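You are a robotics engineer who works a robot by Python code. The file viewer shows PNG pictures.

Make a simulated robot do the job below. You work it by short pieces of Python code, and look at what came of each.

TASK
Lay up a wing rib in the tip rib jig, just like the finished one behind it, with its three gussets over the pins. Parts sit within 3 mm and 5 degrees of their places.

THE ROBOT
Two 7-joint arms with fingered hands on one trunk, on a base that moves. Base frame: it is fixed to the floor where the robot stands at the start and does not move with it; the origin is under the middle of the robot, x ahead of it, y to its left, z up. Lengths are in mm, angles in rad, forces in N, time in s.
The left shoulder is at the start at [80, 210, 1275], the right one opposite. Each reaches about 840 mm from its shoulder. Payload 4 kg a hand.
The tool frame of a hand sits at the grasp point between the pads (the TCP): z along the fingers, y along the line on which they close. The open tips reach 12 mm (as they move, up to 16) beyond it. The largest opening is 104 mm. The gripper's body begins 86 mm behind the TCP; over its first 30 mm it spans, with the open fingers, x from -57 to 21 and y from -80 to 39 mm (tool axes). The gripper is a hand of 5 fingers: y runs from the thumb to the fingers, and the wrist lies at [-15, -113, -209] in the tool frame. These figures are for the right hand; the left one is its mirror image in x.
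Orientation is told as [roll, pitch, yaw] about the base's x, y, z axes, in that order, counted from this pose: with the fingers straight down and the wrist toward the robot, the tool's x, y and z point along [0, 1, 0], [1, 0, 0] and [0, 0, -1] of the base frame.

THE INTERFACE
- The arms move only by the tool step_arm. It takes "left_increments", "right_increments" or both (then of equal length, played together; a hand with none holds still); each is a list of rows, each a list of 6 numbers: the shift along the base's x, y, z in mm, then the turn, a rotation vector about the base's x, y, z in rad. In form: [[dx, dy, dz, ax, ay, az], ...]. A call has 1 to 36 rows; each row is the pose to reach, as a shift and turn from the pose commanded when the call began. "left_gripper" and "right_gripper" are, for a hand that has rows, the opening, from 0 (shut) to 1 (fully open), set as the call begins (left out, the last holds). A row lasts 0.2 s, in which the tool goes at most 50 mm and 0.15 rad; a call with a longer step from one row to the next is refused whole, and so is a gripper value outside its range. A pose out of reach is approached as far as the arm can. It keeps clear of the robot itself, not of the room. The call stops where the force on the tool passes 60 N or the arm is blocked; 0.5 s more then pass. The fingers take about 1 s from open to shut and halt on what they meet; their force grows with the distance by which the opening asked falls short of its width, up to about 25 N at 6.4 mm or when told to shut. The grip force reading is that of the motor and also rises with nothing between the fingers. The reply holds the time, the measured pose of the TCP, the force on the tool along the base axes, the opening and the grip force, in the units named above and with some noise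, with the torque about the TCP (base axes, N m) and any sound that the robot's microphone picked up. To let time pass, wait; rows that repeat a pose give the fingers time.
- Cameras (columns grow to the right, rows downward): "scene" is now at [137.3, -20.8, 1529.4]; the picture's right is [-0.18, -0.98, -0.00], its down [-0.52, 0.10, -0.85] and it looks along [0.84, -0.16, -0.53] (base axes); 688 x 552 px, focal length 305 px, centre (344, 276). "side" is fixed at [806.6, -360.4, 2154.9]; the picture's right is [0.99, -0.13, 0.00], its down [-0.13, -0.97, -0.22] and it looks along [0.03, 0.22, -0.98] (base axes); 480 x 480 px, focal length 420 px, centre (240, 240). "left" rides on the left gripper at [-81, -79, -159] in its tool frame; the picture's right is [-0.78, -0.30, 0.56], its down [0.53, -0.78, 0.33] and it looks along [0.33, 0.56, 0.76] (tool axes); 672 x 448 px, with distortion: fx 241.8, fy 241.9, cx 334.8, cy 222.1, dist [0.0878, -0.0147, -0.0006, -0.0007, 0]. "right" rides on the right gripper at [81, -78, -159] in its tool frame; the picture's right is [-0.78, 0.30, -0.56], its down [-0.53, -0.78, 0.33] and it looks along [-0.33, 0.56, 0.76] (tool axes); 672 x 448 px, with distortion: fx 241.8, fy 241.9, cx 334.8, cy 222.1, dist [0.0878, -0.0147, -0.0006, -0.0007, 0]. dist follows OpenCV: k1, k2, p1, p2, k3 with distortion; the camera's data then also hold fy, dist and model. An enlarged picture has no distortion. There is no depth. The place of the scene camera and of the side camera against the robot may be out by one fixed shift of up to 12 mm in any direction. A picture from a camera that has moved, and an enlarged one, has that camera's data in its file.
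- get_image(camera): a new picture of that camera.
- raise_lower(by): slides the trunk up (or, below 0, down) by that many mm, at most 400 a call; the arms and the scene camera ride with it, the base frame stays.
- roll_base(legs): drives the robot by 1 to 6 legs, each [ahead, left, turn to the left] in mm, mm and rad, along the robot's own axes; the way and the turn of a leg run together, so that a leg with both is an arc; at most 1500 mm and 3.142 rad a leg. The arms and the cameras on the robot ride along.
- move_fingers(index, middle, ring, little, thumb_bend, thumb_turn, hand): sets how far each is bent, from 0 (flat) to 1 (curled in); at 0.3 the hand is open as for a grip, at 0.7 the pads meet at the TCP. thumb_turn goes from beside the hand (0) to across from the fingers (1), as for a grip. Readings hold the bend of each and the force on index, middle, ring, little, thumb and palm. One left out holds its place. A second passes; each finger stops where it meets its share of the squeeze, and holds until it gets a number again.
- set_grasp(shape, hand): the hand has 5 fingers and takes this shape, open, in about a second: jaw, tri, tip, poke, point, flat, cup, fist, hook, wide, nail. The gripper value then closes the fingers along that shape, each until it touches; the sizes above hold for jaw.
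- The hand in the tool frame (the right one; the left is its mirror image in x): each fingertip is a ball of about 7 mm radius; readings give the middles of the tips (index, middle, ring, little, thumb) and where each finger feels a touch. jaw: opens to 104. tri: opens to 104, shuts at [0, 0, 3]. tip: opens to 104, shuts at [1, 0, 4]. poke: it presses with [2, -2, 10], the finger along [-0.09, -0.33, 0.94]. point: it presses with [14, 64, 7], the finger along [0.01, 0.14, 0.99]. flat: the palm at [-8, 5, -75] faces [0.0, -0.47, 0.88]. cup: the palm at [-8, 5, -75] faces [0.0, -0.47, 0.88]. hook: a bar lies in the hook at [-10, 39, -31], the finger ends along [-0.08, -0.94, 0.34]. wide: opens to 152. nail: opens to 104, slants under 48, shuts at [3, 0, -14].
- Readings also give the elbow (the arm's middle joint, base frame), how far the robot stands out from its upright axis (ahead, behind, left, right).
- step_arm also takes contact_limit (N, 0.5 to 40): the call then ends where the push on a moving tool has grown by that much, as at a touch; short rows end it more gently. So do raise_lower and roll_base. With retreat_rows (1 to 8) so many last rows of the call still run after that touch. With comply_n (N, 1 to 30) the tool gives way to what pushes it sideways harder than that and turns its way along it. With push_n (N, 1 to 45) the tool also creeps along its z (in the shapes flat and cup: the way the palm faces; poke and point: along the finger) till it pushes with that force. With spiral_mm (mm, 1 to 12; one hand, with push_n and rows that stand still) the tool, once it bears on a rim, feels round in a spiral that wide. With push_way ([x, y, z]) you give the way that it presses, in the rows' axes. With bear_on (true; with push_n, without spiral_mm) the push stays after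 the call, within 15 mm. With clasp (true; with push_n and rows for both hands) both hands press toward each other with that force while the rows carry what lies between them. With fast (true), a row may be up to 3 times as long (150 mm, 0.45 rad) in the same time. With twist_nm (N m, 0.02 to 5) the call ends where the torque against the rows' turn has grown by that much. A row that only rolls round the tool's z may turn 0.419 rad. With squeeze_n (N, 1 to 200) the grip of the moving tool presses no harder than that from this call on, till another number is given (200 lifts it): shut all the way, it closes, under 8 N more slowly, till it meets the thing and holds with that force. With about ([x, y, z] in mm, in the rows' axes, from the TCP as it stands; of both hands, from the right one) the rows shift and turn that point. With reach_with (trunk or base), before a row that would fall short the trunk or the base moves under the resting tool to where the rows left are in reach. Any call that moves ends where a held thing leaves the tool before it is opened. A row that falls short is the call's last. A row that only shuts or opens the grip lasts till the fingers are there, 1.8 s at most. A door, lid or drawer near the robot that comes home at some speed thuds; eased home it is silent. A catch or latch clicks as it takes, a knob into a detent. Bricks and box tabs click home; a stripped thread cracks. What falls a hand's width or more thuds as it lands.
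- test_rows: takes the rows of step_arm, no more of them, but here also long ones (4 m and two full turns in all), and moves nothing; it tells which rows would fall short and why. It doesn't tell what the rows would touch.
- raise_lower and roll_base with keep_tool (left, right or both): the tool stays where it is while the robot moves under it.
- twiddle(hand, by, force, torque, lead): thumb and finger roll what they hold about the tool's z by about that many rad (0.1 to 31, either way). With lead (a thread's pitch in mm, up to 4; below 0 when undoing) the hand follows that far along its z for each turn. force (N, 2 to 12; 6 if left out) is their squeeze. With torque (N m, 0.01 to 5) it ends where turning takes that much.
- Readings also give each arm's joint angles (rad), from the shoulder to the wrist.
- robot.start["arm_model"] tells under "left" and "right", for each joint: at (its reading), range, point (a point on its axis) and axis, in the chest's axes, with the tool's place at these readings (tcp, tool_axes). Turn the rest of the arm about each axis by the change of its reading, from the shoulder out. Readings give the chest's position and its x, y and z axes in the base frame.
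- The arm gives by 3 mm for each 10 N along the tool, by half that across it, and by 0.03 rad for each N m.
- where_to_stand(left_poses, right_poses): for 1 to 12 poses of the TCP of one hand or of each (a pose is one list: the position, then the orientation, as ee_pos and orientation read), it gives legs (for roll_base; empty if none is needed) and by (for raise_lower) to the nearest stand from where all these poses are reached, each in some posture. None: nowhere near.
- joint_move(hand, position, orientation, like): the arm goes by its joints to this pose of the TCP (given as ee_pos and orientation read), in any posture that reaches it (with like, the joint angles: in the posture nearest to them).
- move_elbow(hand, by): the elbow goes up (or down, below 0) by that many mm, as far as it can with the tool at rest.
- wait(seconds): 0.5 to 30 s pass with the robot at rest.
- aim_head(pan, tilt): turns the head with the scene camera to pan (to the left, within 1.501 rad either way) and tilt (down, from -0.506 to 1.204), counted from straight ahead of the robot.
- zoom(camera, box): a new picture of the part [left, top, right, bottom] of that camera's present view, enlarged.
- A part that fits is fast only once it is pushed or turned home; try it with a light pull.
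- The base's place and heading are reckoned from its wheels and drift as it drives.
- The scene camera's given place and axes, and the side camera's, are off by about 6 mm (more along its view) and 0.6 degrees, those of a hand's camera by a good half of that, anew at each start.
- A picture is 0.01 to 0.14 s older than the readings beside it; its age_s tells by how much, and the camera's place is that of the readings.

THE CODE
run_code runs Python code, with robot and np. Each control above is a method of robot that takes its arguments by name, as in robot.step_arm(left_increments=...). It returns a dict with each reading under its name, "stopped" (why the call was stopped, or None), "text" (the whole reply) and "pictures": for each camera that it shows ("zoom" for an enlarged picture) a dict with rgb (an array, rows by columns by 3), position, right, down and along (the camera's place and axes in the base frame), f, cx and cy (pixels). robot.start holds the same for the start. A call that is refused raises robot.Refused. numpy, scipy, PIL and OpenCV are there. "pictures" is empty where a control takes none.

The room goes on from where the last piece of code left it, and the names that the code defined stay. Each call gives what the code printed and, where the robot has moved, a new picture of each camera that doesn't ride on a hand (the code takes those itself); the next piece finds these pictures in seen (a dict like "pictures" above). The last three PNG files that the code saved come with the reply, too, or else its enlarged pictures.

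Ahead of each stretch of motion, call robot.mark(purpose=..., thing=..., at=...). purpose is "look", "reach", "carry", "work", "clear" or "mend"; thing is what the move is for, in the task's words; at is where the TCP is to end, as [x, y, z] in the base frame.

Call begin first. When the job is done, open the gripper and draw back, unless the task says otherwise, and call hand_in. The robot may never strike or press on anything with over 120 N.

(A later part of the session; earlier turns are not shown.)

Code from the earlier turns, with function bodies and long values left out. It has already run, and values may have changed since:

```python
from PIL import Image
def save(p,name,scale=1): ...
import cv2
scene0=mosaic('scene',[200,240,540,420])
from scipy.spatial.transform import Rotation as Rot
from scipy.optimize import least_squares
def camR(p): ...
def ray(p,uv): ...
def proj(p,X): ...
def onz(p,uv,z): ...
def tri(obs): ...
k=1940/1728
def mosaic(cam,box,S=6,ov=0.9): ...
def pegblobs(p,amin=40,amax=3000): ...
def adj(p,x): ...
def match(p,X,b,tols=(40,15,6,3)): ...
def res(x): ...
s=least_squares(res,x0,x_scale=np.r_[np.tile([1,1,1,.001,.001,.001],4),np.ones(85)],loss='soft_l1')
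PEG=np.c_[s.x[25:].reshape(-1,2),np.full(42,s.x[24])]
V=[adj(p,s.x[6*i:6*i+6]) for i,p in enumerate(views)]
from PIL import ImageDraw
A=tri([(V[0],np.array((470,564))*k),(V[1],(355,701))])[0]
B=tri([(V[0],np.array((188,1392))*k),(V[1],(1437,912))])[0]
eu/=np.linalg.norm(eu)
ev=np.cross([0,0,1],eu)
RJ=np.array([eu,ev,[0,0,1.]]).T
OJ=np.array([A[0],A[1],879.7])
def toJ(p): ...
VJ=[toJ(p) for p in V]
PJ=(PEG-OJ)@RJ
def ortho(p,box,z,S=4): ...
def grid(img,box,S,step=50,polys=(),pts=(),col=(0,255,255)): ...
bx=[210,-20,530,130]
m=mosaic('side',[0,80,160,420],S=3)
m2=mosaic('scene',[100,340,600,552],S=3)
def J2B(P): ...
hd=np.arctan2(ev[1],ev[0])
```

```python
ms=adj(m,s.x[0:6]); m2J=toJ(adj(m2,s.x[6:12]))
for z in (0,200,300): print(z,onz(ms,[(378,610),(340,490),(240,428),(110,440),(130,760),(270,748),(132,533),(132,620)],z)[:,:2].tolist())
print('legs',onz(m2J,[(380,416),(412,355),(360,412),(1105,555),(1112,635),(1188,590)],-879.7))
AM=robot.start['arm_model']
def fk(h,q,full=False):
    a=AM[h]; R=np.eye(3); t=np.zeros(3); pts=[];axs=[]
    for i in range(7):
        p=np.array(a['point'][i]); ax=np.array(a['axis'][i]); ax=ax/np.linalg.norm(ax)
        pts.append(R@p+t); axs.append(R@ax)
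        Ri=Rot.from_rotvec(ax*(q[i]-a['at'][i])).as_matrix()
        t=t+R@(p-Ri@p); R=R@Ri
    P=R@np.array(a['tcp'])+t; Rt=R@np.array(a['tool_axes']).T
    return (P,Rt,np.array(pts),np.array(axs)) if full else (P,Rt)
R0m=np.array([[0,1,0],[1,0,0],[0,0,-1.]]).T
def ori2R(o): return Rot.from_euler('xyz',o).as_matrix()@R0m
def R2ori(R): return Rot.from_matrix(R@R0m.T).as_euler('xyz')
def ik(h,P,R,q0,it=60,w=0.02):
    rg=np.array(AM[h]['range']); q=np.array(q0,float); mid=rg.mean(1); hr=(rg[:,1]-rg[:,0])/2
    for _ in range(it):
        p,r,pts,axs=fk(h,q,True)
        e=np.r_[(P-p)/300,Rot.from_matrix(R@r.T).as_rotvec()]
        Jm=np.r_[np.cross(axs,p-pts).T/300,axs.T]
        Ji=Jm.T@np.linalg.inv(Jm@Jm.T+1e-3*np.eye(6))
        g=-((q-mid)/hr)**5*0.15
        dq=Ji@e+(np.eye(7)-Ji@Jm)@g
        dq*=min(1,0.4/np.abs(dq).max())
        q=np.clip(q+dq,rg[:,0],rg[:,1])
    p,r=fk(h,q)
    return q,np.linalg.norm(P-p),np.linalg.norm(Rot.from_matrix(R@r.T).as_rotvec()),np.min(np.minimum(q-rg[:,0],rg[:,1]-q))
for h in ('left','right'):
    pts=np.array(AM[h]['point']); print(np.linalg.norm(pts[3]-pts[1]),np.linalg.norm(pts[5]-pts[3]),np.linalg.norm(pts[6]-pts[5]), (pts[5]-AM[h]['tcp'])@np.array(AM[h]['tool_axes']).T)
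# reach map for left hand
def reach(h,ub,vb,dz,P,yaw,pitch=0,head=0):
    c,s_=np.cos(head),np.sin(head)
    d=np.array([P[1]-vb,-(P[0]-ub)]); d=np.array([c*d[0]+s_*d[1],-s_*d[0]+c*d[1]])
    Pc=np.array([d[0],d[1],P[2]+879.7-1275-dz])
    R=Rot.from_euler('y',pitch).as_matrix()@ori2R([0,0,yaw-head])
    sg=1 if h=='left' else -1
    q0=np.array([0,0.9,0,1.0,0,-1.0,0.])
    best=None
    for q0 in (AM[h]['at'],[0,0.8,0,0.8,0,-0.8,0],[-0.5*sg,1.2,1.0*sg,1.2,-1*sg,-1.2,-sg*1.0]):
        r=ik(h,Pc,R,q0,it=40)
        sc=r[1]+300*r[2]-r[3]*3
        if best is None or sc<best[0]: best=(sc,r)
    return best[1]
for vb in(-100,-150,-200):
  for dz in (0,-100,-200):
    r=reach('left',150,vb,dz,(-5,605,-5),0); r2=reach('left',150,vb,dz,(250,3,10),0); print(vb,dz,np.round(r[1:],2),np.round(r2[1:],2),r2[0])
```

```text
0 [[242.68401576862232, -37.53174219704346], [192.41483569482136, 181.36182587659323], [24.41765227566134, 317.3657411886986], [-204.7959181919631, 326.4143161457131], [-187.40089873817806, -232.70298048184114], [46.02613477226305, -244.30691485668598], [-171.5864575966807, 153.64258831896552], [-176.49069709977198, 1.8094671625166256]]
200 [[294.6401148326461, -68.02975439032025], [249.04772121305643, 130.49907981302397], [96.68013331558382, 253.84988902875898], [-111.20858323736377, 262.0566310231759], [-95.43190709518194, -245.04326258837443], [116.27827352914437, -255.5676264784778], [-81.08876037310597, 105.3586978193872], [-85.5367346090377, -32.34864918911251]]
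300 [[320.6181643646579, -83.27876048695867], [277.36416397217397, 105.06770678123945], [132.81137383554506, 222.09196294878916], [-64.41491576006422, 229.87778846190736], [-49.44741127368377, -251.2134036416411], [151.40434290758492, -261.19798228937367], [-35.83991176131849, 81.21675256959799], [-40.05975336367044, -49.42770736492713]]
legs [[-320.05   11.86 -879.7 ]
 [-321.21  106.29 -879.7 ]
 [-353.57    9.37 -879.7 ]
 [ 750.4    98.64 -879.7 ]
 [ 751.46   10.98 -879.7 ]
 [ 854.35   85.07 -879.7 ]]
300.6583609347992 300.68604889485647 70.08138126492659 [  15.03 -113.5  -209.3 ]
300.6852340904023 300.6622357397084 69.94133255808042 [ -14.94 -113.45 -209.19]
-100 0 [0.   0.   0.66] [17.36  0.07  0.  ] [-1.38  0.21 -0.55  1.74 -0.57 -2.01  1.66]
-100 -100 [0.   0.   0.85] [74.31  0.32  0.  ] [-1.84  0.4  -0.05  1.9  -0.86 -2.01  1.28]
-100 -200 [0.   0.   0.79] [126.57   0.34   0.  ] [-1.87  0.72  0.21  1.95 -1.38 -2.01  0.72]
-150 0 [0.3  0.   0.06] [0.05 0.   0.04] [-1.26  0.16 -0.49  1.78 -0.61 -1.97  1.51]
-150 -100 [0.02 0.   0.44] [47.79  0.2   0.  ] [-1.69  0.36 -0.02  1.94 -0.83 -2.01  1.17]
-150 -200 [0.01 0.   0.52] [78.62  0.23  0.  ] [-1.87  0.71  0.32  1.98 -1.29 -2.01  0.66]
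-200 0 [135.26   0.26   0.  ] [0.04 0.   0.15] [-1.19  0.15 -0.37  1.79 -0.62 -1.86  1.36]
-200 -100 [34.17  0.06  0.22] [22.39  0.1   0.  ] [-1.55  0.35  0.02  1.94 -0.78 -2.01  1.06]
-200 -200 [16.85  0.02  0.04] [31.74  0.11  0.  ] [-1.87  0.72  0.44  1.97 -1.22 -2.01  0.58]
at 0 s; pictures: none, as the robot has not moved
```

```python
from scipy import ndimage as ndi
def hp(a,s1=0.8,s2=8):
    g=a.astype(float).mean(2); return ndi.gaussian_filter(g,s1)-ndi.gaussian_filter(g,s2)
def zscan(pa,pb,box,zs,S=3):
    sc=[]
    for z in zs:
        a=hp(ortho(pa,box,z,S)); b=hp(ortho(pb,box,z,S)); sc.append(np.corrcoef(a.ravel(),b.ravel())[0,1])
    i=int(np.argmax(sc)); return round(float(zs[i]),2),round(sc[i],2)
zs=np.arange(-2,2,0.05)
for b in ([320,125,470,146],[180,20,290,90],[40,20,100,70],[355,-3,385,40]):
    print('paper',b,[zscan(VJ[0],VJ[i],b,zs) for i in (1,2,3)])
zs=np.arange(-22,-10,0.1)
for b in ([320,170,560,300],[0,165,280,205],[550,-30,600,200]):
    print('table',b,[zscan(VJ[0],VJ[i],b,zs,1.5) for i in (1,3)])
zs=np.arange(-10,2,0.1)
for b in ([625,80,665,96],[625,145,665,162],[625,210,665,227],[20,350,65,365],[190,320,230,380]):
    print('gusset',b,[zscan(VJ[0],VJ[i],b,zs,4) for i in (1,)])
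Image.fromarray(scene0['rgb'][570:950,1600:1900]).resize((900,1140),Image.LANCZOS).save('a.png')
bx=[595,30,695,255]
Image.fromarray(np.hstack([np.array(grid(ortho(VJ[i],bx,-3.5,5),bx,5,step=10)) for i in (0,1)])).save('b.png')
bx=[170,205,320,410]
Image.fromarray(np.hstack([np.array(grid(ortho(VJ[i],bx,-6.5,4),bx,4,step=10)) for i in (0,1,3)])).save('c.png')
```

```text
paper [320, 125, 470, 146] [(0.65, np.float64(0.98)), (0.6, np.float64(0.76)), (0.75, np.float64(0.99))]
paper [180, 20, 290, 90] [(0.6, np.float64(0.92)), (0.65, np.float64(0.96)), (0.7, np.float64(0.95))]
paper [40, 20, 100, 70] [(0.6, np.float64(0.98)), (0.6, np.float64(0.96)), (0.65, np.float64(0.98))]
paper [355, -3, 385, 40] [(0.65, np.float64(0.97)), (0.75, np.float64(0.97)), (0.8, np.float64(0.97))]
table [320, 170, 560, 300] [(-17.2, np.float64(0.12)), (-17.6, np.float64(0.1))]
table [0, 165, 280, 205] [(-10.4, np.float64(0.05)), (-12.6, np.float64(0.07))]
table [550, -30, 600, 200] [(-17.1, np.float64(0.72)), (-17.7, np.float64(0.11))]
gusset [625, 80, 665, 96] [(-3.4, np.float64(0.86))]
gusset [625, 145, 665, 162] [(-3.5, np.float64(0.87))]
gusset [625, 210, 665, 227] [(-3.5, np.float64(0.79))]
gusset [20, 350, 65, 365] [(-2.6, np.float64(0.85))]
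gusset [190, 320, 230, 380] [(-6.6, np.float64(0.8))]
at 0 s; pictures: a.png, b.png, c.png
```

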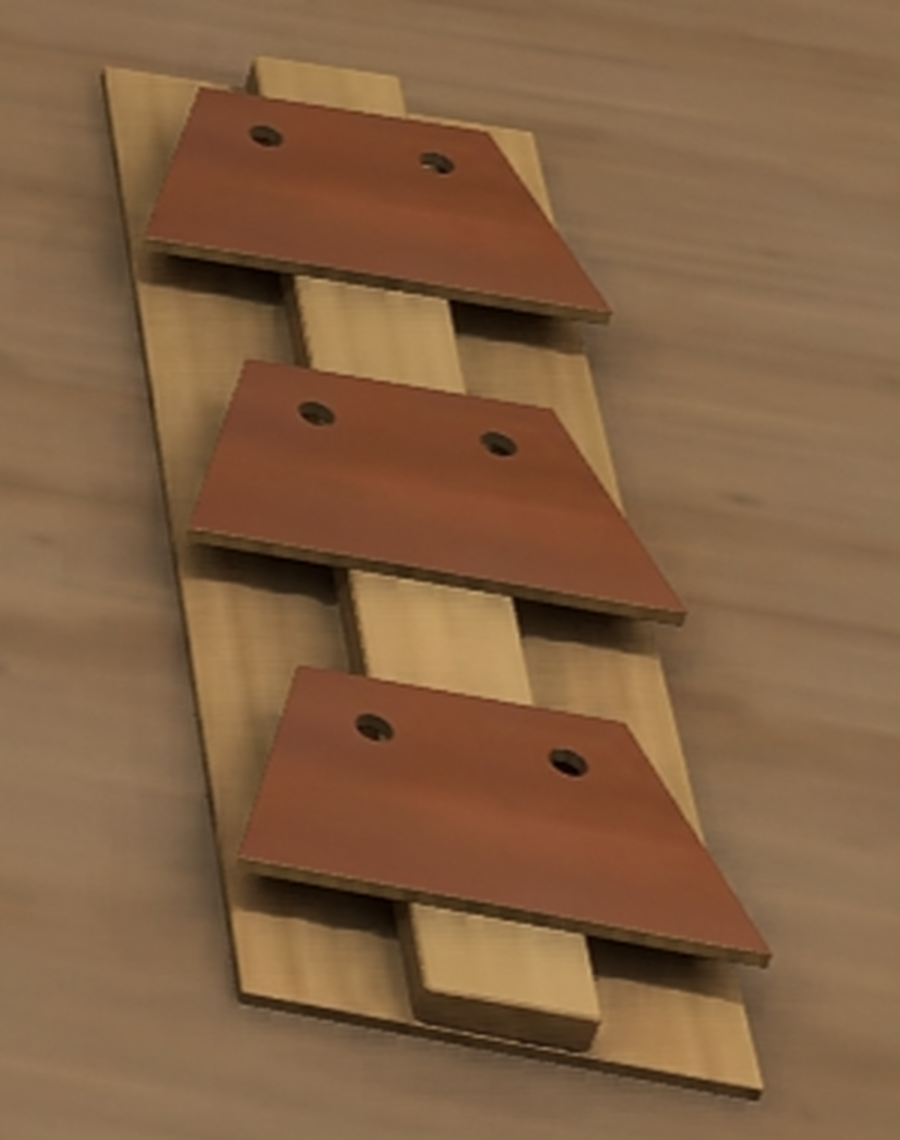

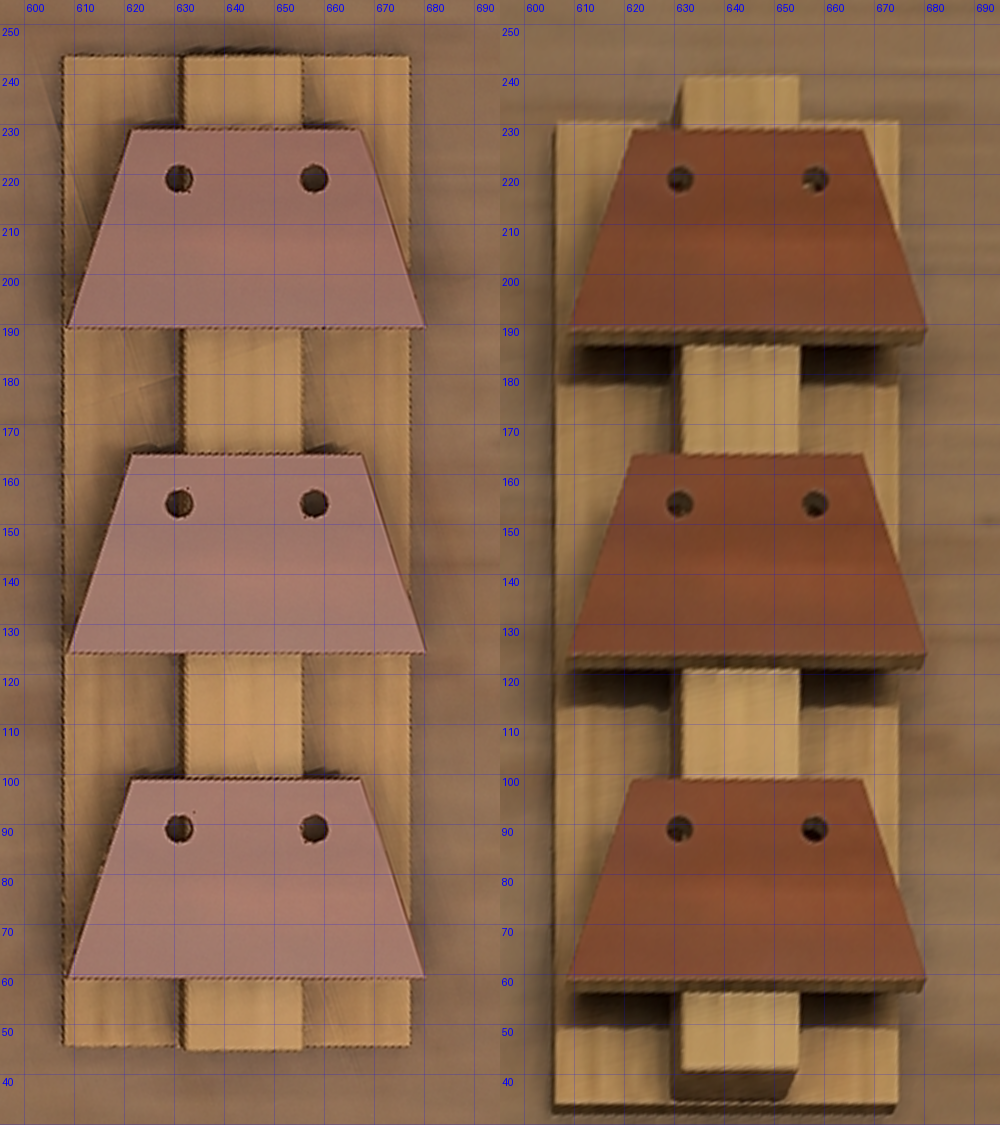

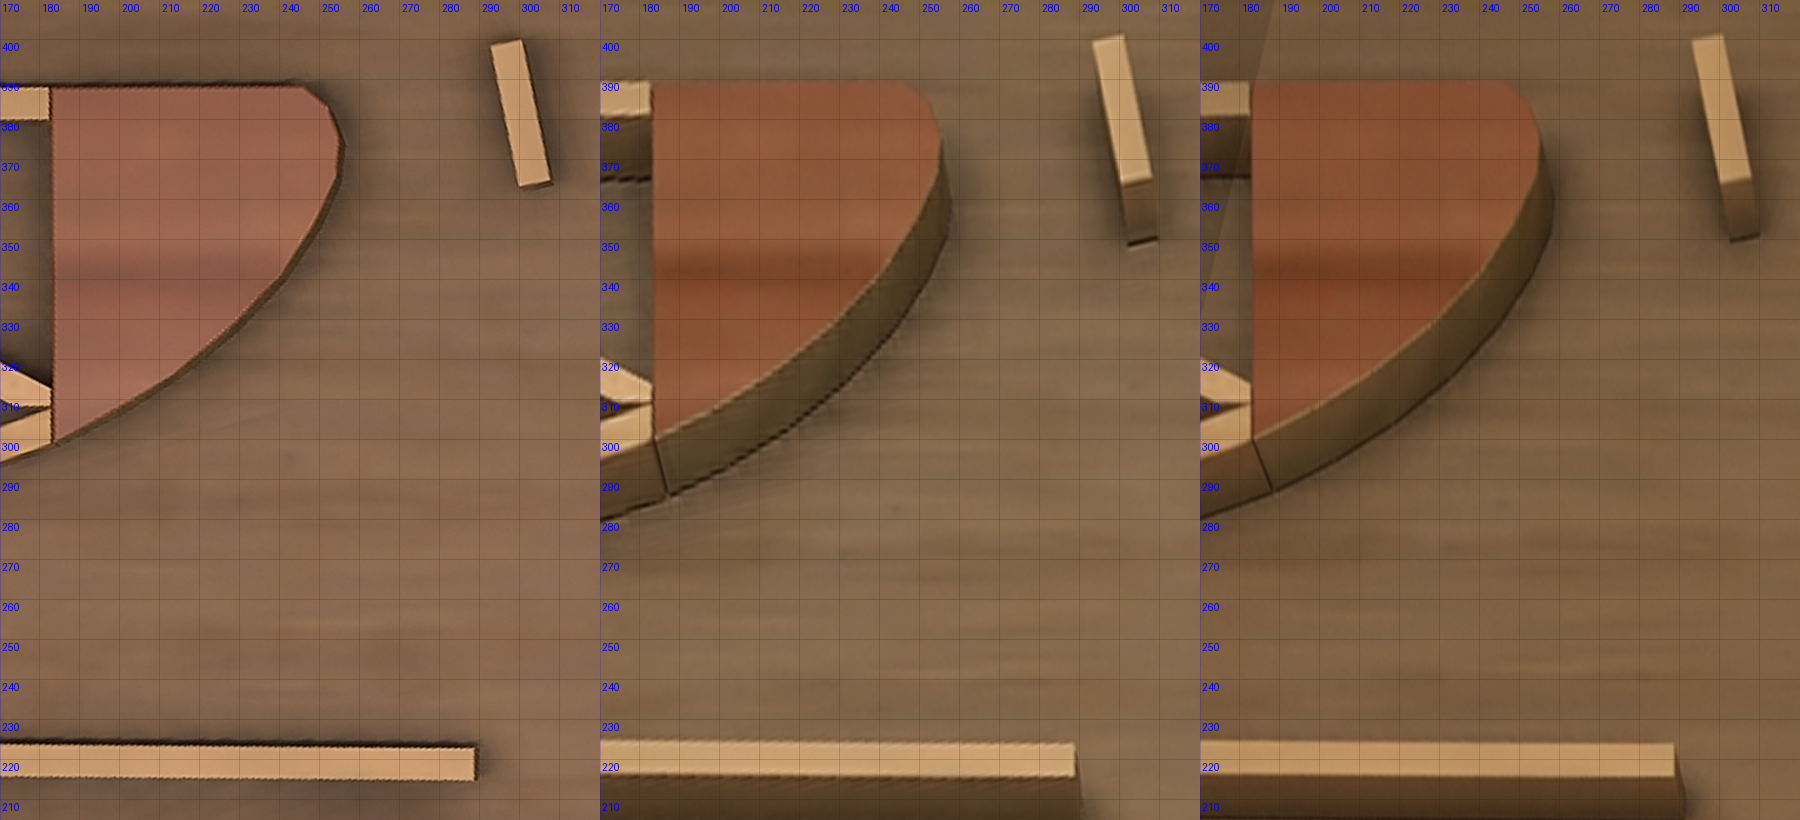

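```python
OJ=OJ+np.array([0,0,0.65]); VJ=[toJ(p) for p in V]; PJ=(PEG-OJ)@RJ
def samp(p,X,gray=None):
    uv=proj(p,X.reshape(-1,3)); g=p['rgb'].astype(np.float32).mean(2) if gray is None else gray
    return ndi.map_coordinates(g,[uv[:,1],uv[:,0]],order=1,mode='nearest').reshape(X.shape[:-1])
G0=[p['rgb'].astype(np.float32).mean(2) for p in VJ]
def ridge(a,b,i=0,n=None,w=1.6):
    a=np.array(a,float);b=np.array(b,float); L=np.linalg.norm(b-a); t=(b-a)/L; nn=np.array([-t[1],t[0]])
    n=n or max(5,int(L*2)); ss=np.linspace(0,L,n); ds=np.arange(-w,w+.01,0.1)
    P=a+ss[:,None,None]*t+ds[None,:,None]*nn
    g=samp(VJ[i],np.concatenate([P,np.zeros(P.shape[:2]+(1,))],2),G0[i])
    d=np.clip(np.percentile(g,60,axis=1)[:,None]-g-8,0,None)
    o=(d*ds).sum(1)/(d.sum(1)+1e-9); pts=a+ss[:,None]*t+o[:,None]*nn
    ok=(np.linalg.norm(pts[:,None]-PJ[None,:,:2],axis=2).min(1)>8)&(d.sum(1)>20)
    c=np.polyfit(ss[ok],o[ok],1)
    return a+nn*c[1],b+nn*(c[1]+c[0]*L)
L={'lc_o':((10,-1),(495,-1)),'lc_i':((10,7.2),(470,7.2)),'u1l':((135.5,35),(135.5,80)),'u1r':((143.5,35),(143.5,80)),'u2l':((335.3,25),(335.3,58)),'u2r':((343,25),(343,58)),
'u3l':((496.5,13),(496.5,42)),'d1l':((25,61.3),(100,21.3)),'d1u':((25,70.4),(100,30.4)),'d2l':((185,20.8),(300,70.5)),'d2u':((185,29.6),(295,77)),'d3l':((350,80.3),(460,22)),'d3u':((370,79),(465,28.5)),'nb':((-.2,45),(-.2,60)),'tail':((504.4,9),(504.4,42))}
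LL={}
for n_,(a,b) in L.items():
    r=[np.array(ridge(a,b,i)) for i in (0,3)]; LL[n_]=np.mean(r,0); print(n_,r[0].ravel(),r[1].ravel())
Image.fromarray(np.vstack([np.hstack([np.array(grid(ortho(VJ[0],b,0,16),b,16,step=5)) for b in row]) for row in ([[-8,66,22,96],[120,0,150,30],[135,0,165,30],[125,92,155,122]],[[318,72,348,102],[336,72,366,102],[478,-3,508,27],[482,30,512,60]])])).save('a.png')
bx=[-85,-10,15,95]
grid(ortho(VJ[0],bx,0,10),bx,10,step=5).save('b.png')
```

```text
lc_o [ 10.    -0.94 495.    -1.13] [ 10.    -0.93 495.    -1.03]
lc_i [ 10.     7.45 470.     7.23] [ 10.     7.44 470.     7.33]
u1l [135.43  35.   135.44  80.  ] [135.45  35.   135.52  80.  ]
u1r [143.54  35.   143.56  80.  ] [143.65  35.   143.58  80.  ]
u2l [335.26  25.   335.26  58.  ] [335.2   25.   335.25  58.  ]
u2r [342.89  25.   342.89  58.  ] [342.85  25.   342.89  58.  ]
u3l [496.44  13.   496.45  42.  ] [496.42  13.   496.43  42.  ]
d1l [ 25.07  61.43 100.11  21.5 ] [ 25.08  61.44 100.1   21.49]
d1u [ 25.09  70.57 100.21  30.79] [ 25.1   70.58 100.2   30.78]
d2l [185.02  20.76 299.9   70.73] [185.03  20.74 299.87  70.81]
d2u [184.91  29.81 294.74  77.61] [184.91  29.8  294.71  77.67]
d3l [350.15  80.58 459.93  21.86] [350.17  80.63 459.95  21.91]
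d3u [370.05  79.1  465.06  28.61] [370.09  79.17 465.08  28.66]
nb [-0.29 45.   -0.28 60.  ] [-0.19 45.   -0.15 60.  ]
tail [504.32   9.   504.31  42.  ] [504.32   9.   504.34  42.  ]
at 0 s; pictures: a.png, b.png
```

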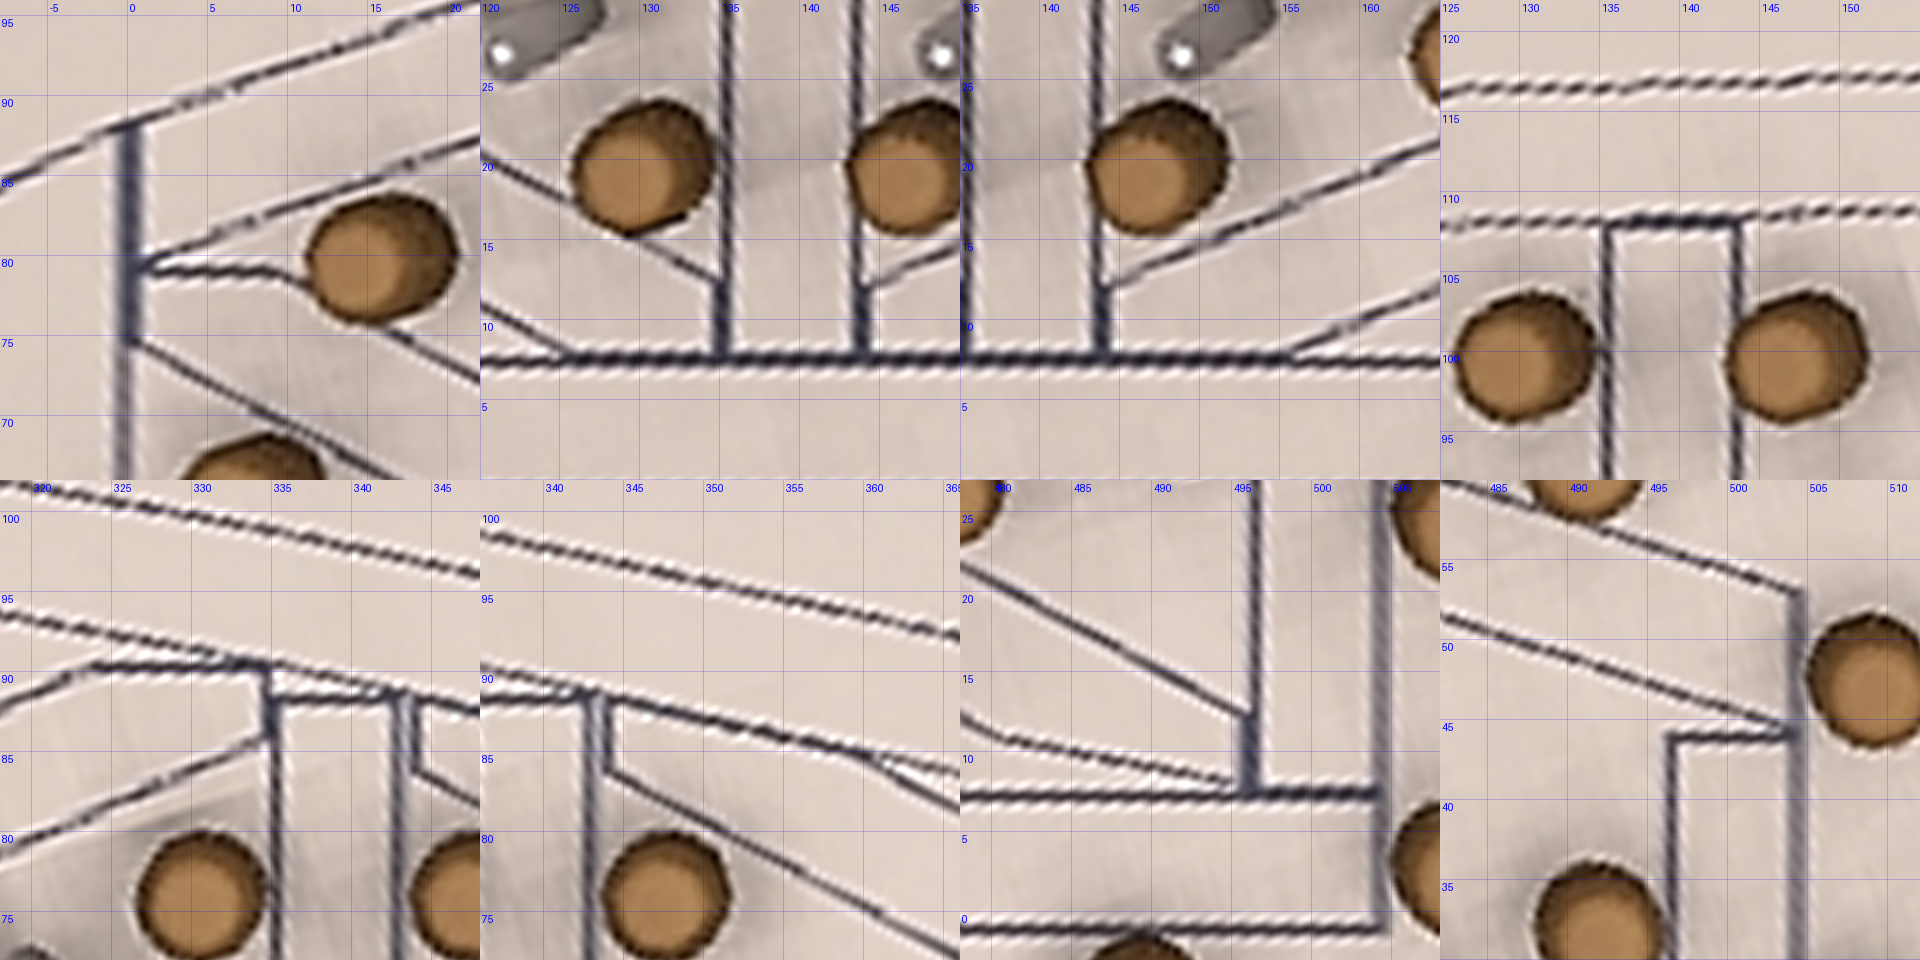

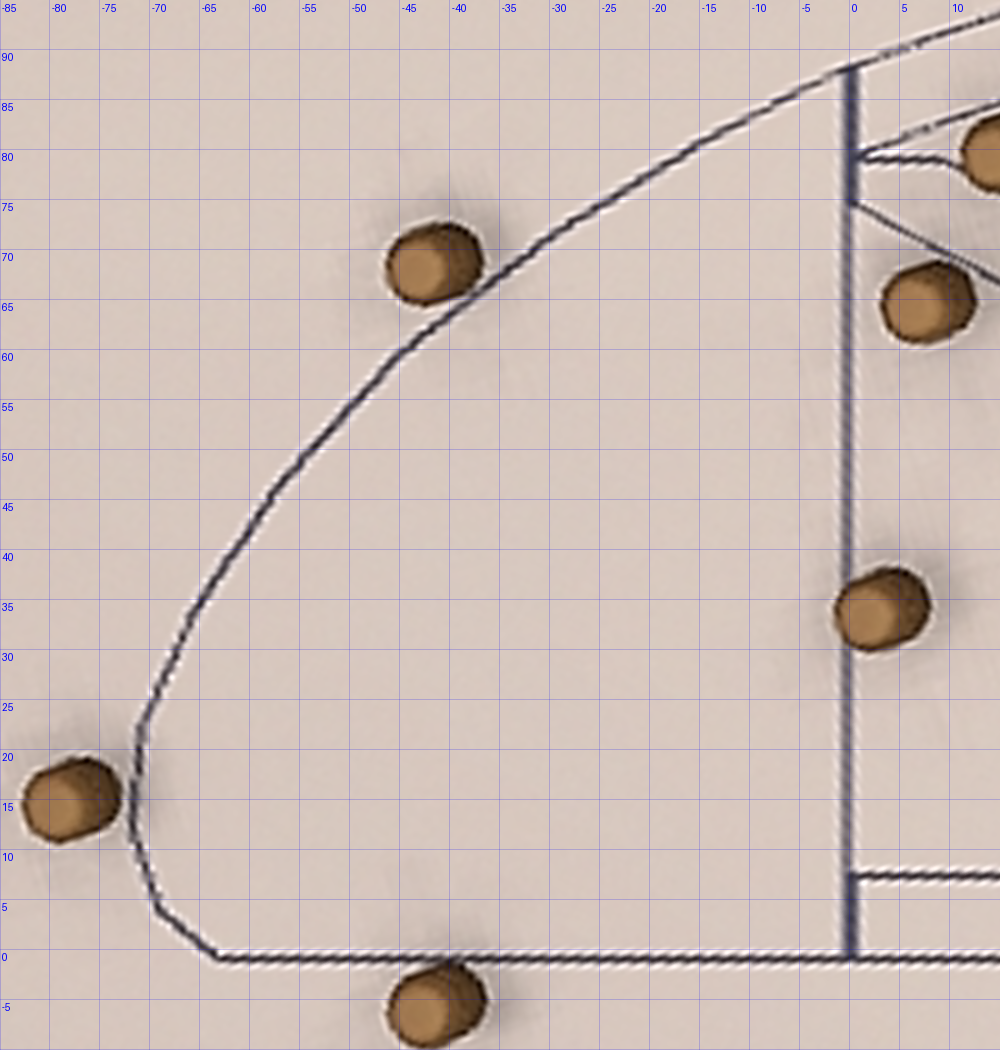

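```python
kn=np.linspace(0.3,504.2,13)
vo=np.array([88.2,102.8,111.8,116.3,117.4,115.9,112.2,106.3,98.7,89.3,78.3,66.3,52.9]); vi=vo-8.5
def curve(v0):
    segs=[]
    for i in range(12):
        a=np.array([kn[i],v0[i]]);b=np.array([kn[i+1],v0[i+1]])
        r=[]
        for j in(0,3):
            try: r.append(np.array(ridge(a,b,j)))
            except Exception as e: pass
        r=np.mean(r,0); m_=(r[1,1]-r[0,1])/(r[1,0]-r[0,0])
        segs.append((r[0,1]+m_*(kn[i]-r[0,0]),r[0,1]+m_*(kn[i+1]-r[0,0])))
    segs=np.array(segs); out=np.r_[segs[0,0],(segs[1:,0]+segs[:-1,1])/2,segs[-1,1]]
    print(segs[1:,0]-segs[:-1,1]); return out
vo=curve(vo); vi=curve(vi); print(vo,vi,vo-vi)
mid=(vo+vi)/2; sl=np.gradient(mid,kn); hw=4*np.sqrt(1+sl**2)
def rect(u0,v0,u1,v1): return np.array([[u0,v0],[u1,v0],[u1,v1],[u0,v1]],float)
def sym(c,pts): pts=np.array(pts,float); return np.r_[pts,2*np.array(c)-pts]
TG={'LC':rect(0.3,-0.75,504.2,7.25),
'UC':np.r_[np.c_[kn,mid-hw],np.c_[kn,mid+hw][::-1]],
'U1':rect(135.5,7.65,143.5,107.85),'U2':rect(335.3,7.6,343.3,88.2),'U3':rect(496.3,7.6,504.3,43.8),
'D1':sym((67.7,43.3),[(126.3,7.7),(135.0,7.7),(135.0,12.1)]),
'D2':sym((239.35,48.9),[(144,12),(144,7.65),(155.0,7.65)]),
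'D3':sym((419.85,48.1),[(480.3,11.3),(495.9,7.8),(495.9,12.1)]),
'N':np.array([(-0.3,-0.65),(-0.3,88.1),(-15.5,80.3),(-31,70.3),(-45,59.5),(-57.5,46),(-66,33),(-71,22),(-71.8,12),(-69.2,4),(-63.5,-0.65)])}
def area(P): return .5*np.sum(P[:,0]*np.roll(P[:,1],-1)-P[:,1]*np.roll(P[:,0],-1))
def cen(P):
    c=P[:,0]*np.roll(P[:,1],-1)-P[:,1]*np.roll(P[:,0],-1); return ((P+np.roll(P,-1,0))*c[:,None]).sum(0)/(3*c.sum())
CT={n:cen(P) for n,P in TG.items()}; SH={n:TG[n]-CT[n] for n in TG}; print({n:(round(area(TG[n])),CT[n]) for n in TG})
HT={n:12. for n in TG}
def T4(R=np.eye(3),t=(0,0,0)):
    T=np.eye(4);T[:3,:3]=R;T[:3,3]=t;return T
def Tz(u,v,z,a): return T4(Rot.from_euler('z',a).as_matrix(),(u,v,z))
def ap(T,X): return np.asarray(X,float)@T[:3,:3].T+T[:3,3]
def edgepts(P,h,step=1.5,marg=0.8):
    out=[]
    for i in range(len(P)):
        a,b=P[i],P[(i+1)%len(P)]; Ln=np.linalg.norm(b-a); t=(b-a)/Ln; n=np.array([t[1],-t[0]])
        ss=np.linspace(marg,Ln-marg,max(3,int(Ln/step)))
        for s_ in ss: out.append([*(a+t*s_),h,*t,0,*n,0,i])
    return np.array(out)
def lab(p):
    if '_f' not in p: p['_f']=cv2.GaussianBlur(p['rgb'].astype(np.float32),(0,0),0.7)
    return p['_f']
def find_edges(p,T,E,wmm,bottom=False,thr=5):
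    X=ap(T,E[:,:3]); tt=E[:,3:6]@T[:3,:3].T; nn=E[:,6:9]@T[:3,:3].T
    a=proj(p,X); t2=proj(p,X+tt)-a; t2/=np.linalg.norm(t2,axis=1)[:,None]; n2=np.c_[t2[:,1],-t2[:,0]]
    out=proj(p,X+nn)-a if not bottom else a-proj(p,X+T[:3,2]); n2*=np.sign((n2*out).sum(1))[:,None]
    sc=p['f']/np.linalg.norm(X-p['position'],axis=1).mean(); w=max(2.0,wmm*sc)
    ds=np.arange(-w-3,w+3.01,0.25); Q=a[:,None]+ds[None,:,None]*n2[:,None]
    f=lab(p); H,W=f.shape[:2]
    C=cv2.remap(f,Q[...,0].astype(np.float32),Q[...,1].astype(np.float32),cv2.INTER_LINEAR)
    g=np.linalg.norm(C[:,4:]-C[:,:-4],axis=2); dd=ds[2:-2]
    ins=np.roll(C,10,1)[:,2:-2]
    wood=((ins[...,0]-ins[...,2])/(ins.mean(2)+10)>0.28)&(ins.mean(2)>(25 if bottom else 50))
    pk=(g>=np.roll(g,1,1))&(g>=np.roll(g,-1,1))
    s_=g*np.exp(-.5*(dd/w)**2)*(np.abs(dd)<=w)*wood*pk
    j=s_.argmax(1); r=np.arange(len(j)); ok=(s_[r,j]>thr)&(Q[...,0].min(1)>1)&(Q[...,0].max(1)<W-2)&(Q[...,1].min(1)>1)&(Q[...,1].max(1)<H-2)
    return a+dd[j][:,None]*n2,n2,ok,sc
def fitpart(name,T,cams,dof='uva',ws=(3,1.5,0.8,0.5),bottom=False,prior=None,verbose=False,wts=None):
    E=edgepts(SH[name],HT[name]); Eb=E.copy(); Eb[:,2]=0
    idx=['uvzrpa'.index(c) for c in dof]; T0=T.copy(); x=np.zeros(len(idx))
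    def mk(x):
        y=np.zeros(6); y[idx]=x; return T4(Rot.from_rotvec(y[3:]*.01).as_matrix()@T0[:3,:3],T0[:3,3]+y[:3])
    for w in ws:
        T=mk(x); D=[]
        for ci,p in enumerate(cams):
            wt=1 if wts is None else wts[ci]
            q,n2,ok,sc=find_edges(p,T,E,w); D.append((p,E[ok],q[ok],n2[ok],sc/wt))
            if bottom:
                vv=p['position']-ap(T,Eb[:,:3]); vv/=np.linalg.norm(vv,axis=1)[:,None]
                vis=((Eb[:,6:9]@T[:3,:3].T)*vv).sum(1)>0.25
                if vis.any():
                    q,n2,ok,sc=find_edges(p,T,Eb[vis],w,True); D.append((p,Eb[vis][ok],q[ok],n2[ok],sc*2/wt))
        def rs(x):
            T=mk(x); r=[((proj(p,ap(T,e[:,:3]))-q)*n2).sum(1)/sc for p,e,q,n2,sc in D if len(e)]
            r.append(x*0.002 if prior is None else x*np.array(prior)); return np.concatenate(r)
        so=least_squares(rs,x,loss='cauchy',f_scale=max(0.12,w/4)); x=so.x
    T=mk(x)
    if verbose:
        for p,e,q,n2,sc in D:
            if len(e)==0: print('  none'); continue
            r=-((proj(p,ap(T,e[:,:3]))-q)*n2).sum(1)/sc
            print('  ',len(e),'mad %.2f'%np.median(np.abs(r)),{int(i):round(float(np.median(r[e[:,9]==i])),2) for i in np.unique(e[:,9])} if len(SH[name])<12 else '')
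    return T
def pose(T):
    e=Rot.from_matrix(T[:3,:3]).as_euler('xyz'); return np.r_[T[:3,3],np.degrees(e)]
rad=np.radians; ZT=-18.
init={'LC':(37,220.5,-0.45),'UC':(-7,594,0),'U1':(-295,33,91.5-180),'U2':(-272,453,52-90),'U3':(300.5,381.5,11),'D1':(-341,513,92.5+28.1-180),'D2':(-49,436,1.5-23.4),'D3':(-201.5,88,83.5+28.1-180),'N':(341,538,-6)}
LO={}
for n,(u,v,a) in init.items():
    T=fitpart(n,Tz(u,v,ZT,rad(a)),[VJ[0]],ws=(8,6,4,3,2,1.5,0.8,0.5),verbose=True); LO[n]=T; print(n,pose(T))
bx=[-380,-20,400,640]
grid(ortho(VJ[0],bx,-6,2.4),bx,2.4,step=0,polys=[ap(LO[n],np.c_[SH[n],np.zeros(len(SH[n]))]) for n in LO]+list(TG.values())).save('a.png')
```

```text
[-0.07  0.02  0.03  0.02 -0.06 -0.04 -0.03 -0.02 -0.01 -0.01 -0.01]
[-0.03  0.06 -0.25 -0.02 -0.03 -0.02  0.13 -0.1  -0.04 -0.04  0.04]
[ 88.23 103.35 111.93 116.28 117.56 115.93 112.28 106.28  98.63  89.61  78.61  66.58  53.05] [ 79.22  94.67 103.64 107.74 109.25 107.6  103.95  98.03  89.74  80.96  69.93  57.95  44.23] [9.01 8.67 8.29 8.54 8.31 8.33 8.33 8.25 8.89 8.65 8.68 8.63 8.82]
{'LC': (4031, array([252.25,   3.25])), 'UC': (4120, array([253.  ,  94.44])), 'U1': (802, array([139.5 ,  57.75])), 'U2': (645, array([339.3,  47.9])), 'U3': (290, array([500.3,  25.7])), 'D1': (1173, array([67.7, 43.3])), 'D2': (1689, array([239.35,  48.9 ])), 'D3': (1312, array([419.85,  48.1 ])), 'N': (4513, array([-29.93,  34.03]))}
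   680 mad 0.13 {0: -0.0, 1: -0.09, 2: -0.0, 3: -0.56}
LC [ 36.6  221.05 -18.     0.     0.    -0.49]
   688 mad 0.14 
UC [ -6.18 592.83 -18.     0.     0.    -0.47]
   142 mad 0.13 {0: -0.24, 1: -0.02, 2: -0.2, 3: 0.01}
U1 [-296.34   34.2   -18.      0.      0.    -88.42]
   116 mad 0.01 {0: -0.04, 1: 0.0, 2: -0.4, 3: -0.0}
U2 [-273.27  453.46  -18.      0.      0.    -37.58]
   58 mad 0.12 {0: -0.11, 1: -0.0, 2: -0.27, 3: -0.01}
U3 [300.2  381.61 -18.     0.     0.    11.4 ]
   206 mad 0.15 {0: -0.34, 1: -0.22, 2: 0.0, 3: -0.12, 4: -0.07, 5: 0.0}
D1 [-341.9   512.67  -18.      0.      0.    -59.67]
   280 mad 0.15 {0: -0.4, 1: -0.25, 2: -0.26, 3: -0.02, 4: -0.13, 5: -0.15}
D2 [-50.55 435.84 -18.     0.     0.   -22.08]
   232 mad 0.13 {0: -0.02, 1: -0.39, 2: -0.01, 3: -0.04, 4: -0.32, 5: 0.0}
D3 [-202.28   88.14  -18.      0.      0.    -69.  ]
   180 mad 0.13 {0: -0.01, 1: -0.41, 2: 0.05, 3: -0.4, 4: -0.39, 5: -0.13, 6: 0.01, 7: -0.06, 8: -0.25, 9: -0.39, 10: -0.0}
N [341.3  540.11 -18.     0.     0.    -6.56]
at 0 s; pictures: a.png
```

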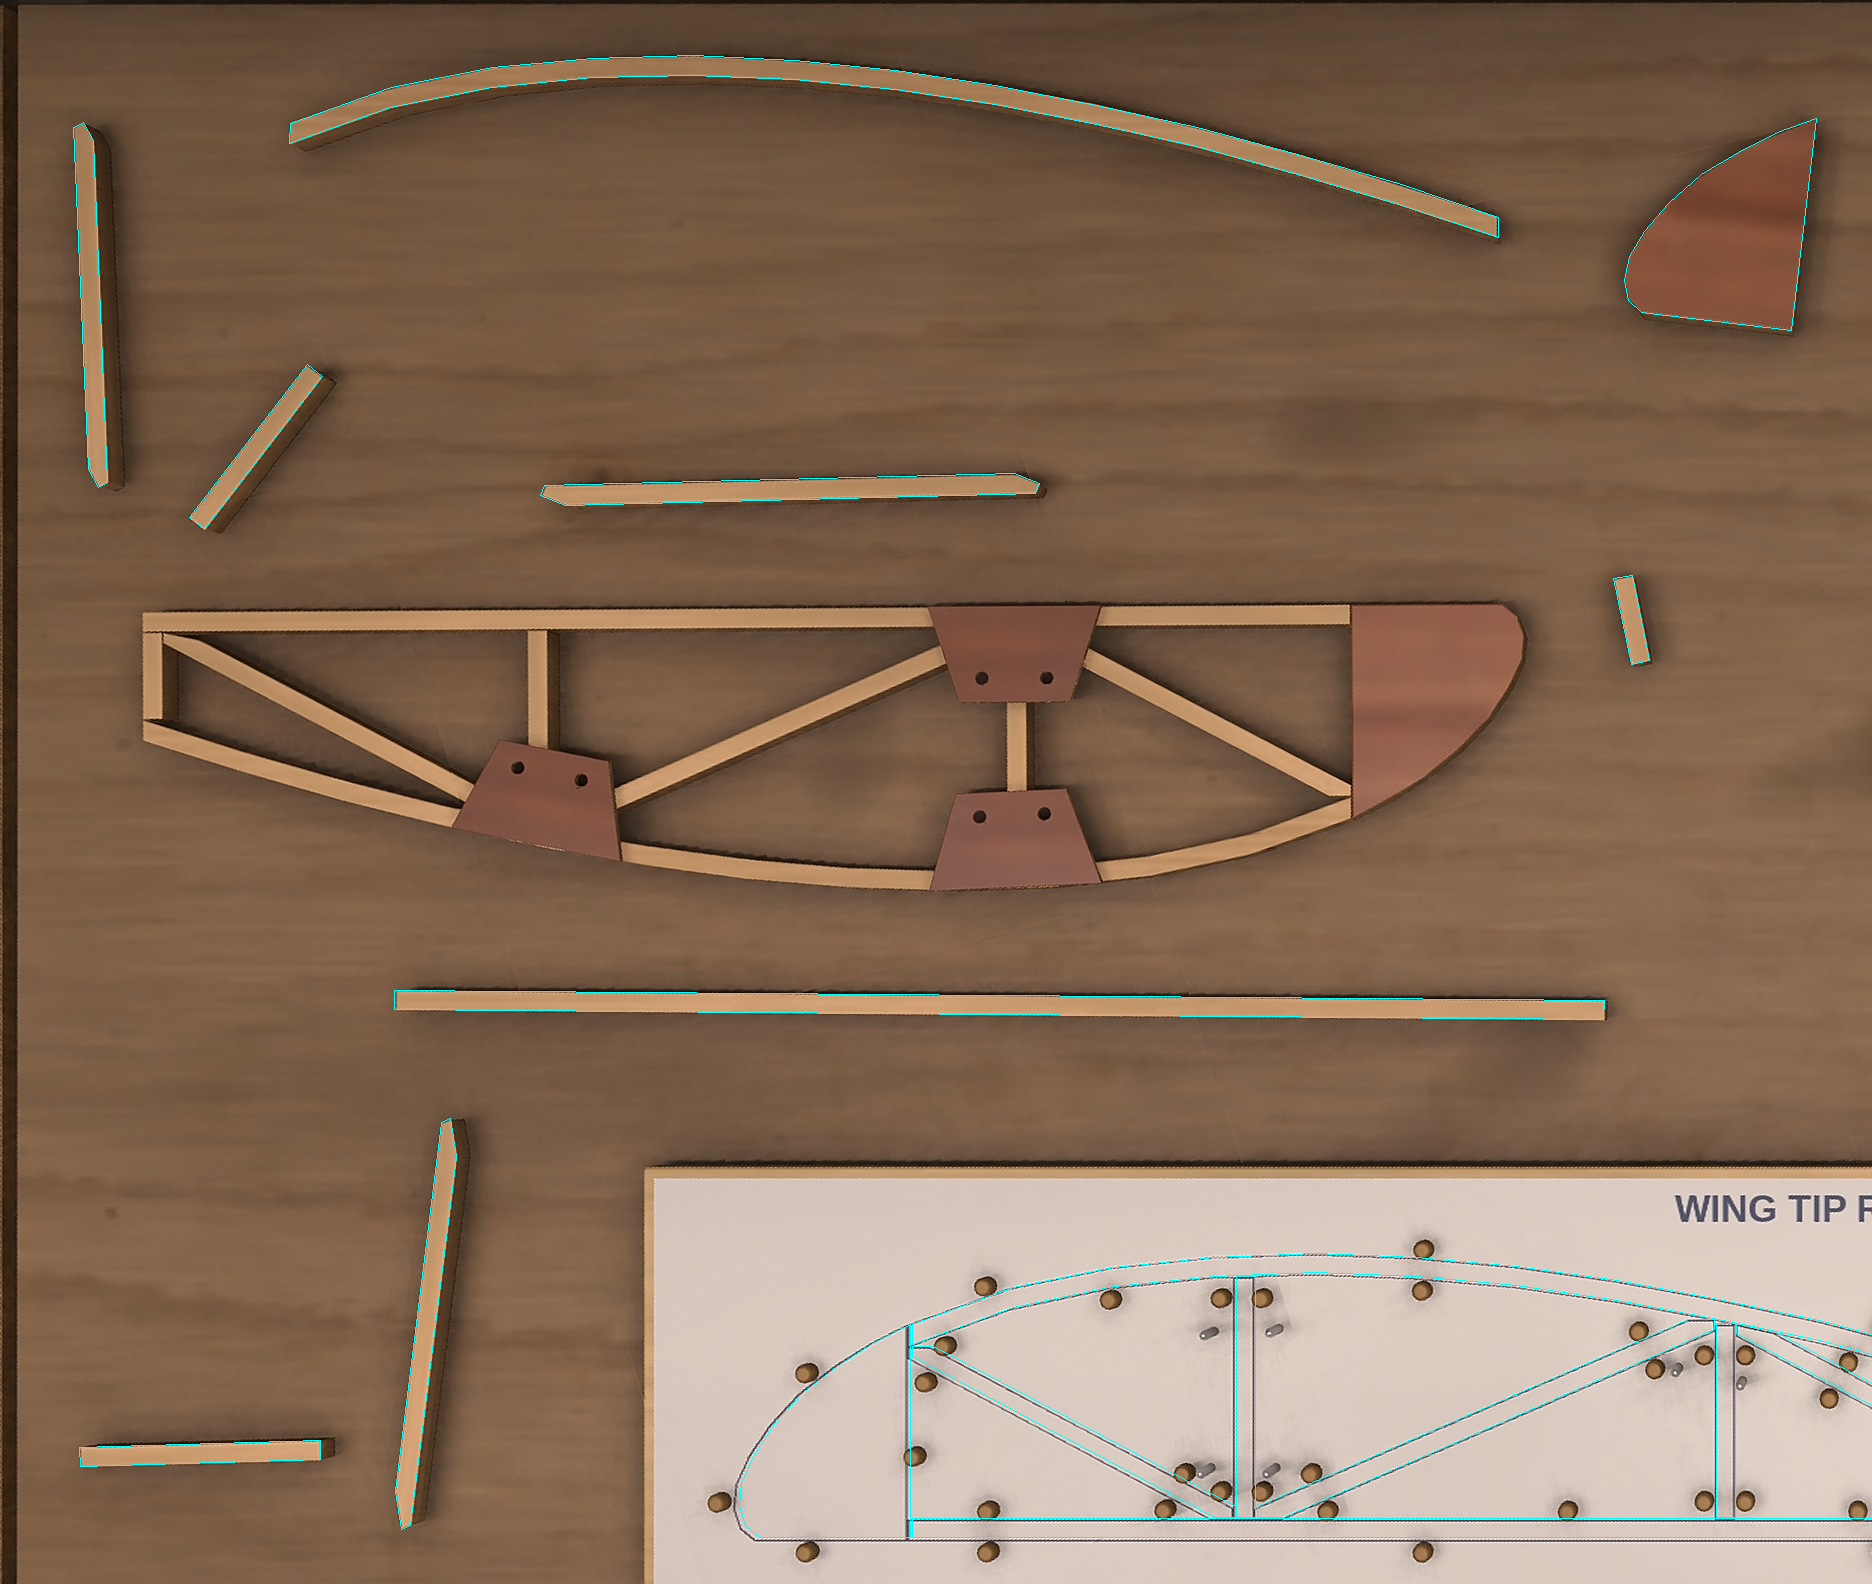

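```python
sw=toJ(adj(mosaic('side',[340,0,480,480],S=3),s.x[0:6])); cw=toJ(adj(mosaic('scene',[100,60,600,290],S=2),s.x[6:12]))
def wall(p,v,box=(-400,0,500,450),S=1):
    u0,z0,u1,z1=box; uu,zz=np.meshgrid(np.arange(u0,u1,1/S),np.arange(z1,z0,-1/S))
    uv=proj(p,np.c_[uu.ravel(),np.full(uu.size,v),zz.ravel()]).astype(np.float32)
    return cv2.remap(p['rgb'],uv[:,0].reshape(uu.shape),uv[:,1].reshape(uu.shape),cv2.INTER_LINEAR)
for v in range(630,760,10):
    a=wall(sw,v,(-150,60,330,300)); b=wall(cw,v,(-150,60,330,300))
    print(v,round(np.corrcoef(hp(a,4,30).ravel(),hp(b,4,30).ravel())[0,1],3),end='; ')
a=wall(sw,650,(-400,-50,500,450));b=wall(cw,650,(-400,-50,500,450))
def st(a): g=a.mean(2); m_=np.median(g); return np.clip((g-m_)*9+128,0,255).astype(np.uint8)
Image.fromarray(np.hstack([st(a),st(b)])).save('a.png')
p=robot.zoom(camera='left',box=[20,130,190,290])['pictures']['zoom']; Image.fromarray(np.clip(p['rgb']*1.5,0,255).astype(np.uint8)).save('b.png'); lw=toJ(adj(p,s.x[12:18]))
```

```text
630 0.057; 640 0.256; 650 0.317; 660 -0.013; 670 -0.154; 680 -0.212; 690 -0.177; 700 -0.089; 710 -0.065; 720 -0.039; 730 -0.01; 740 0.009; 750 0.014;
at 0 s; pictures: a.png, b.png
```

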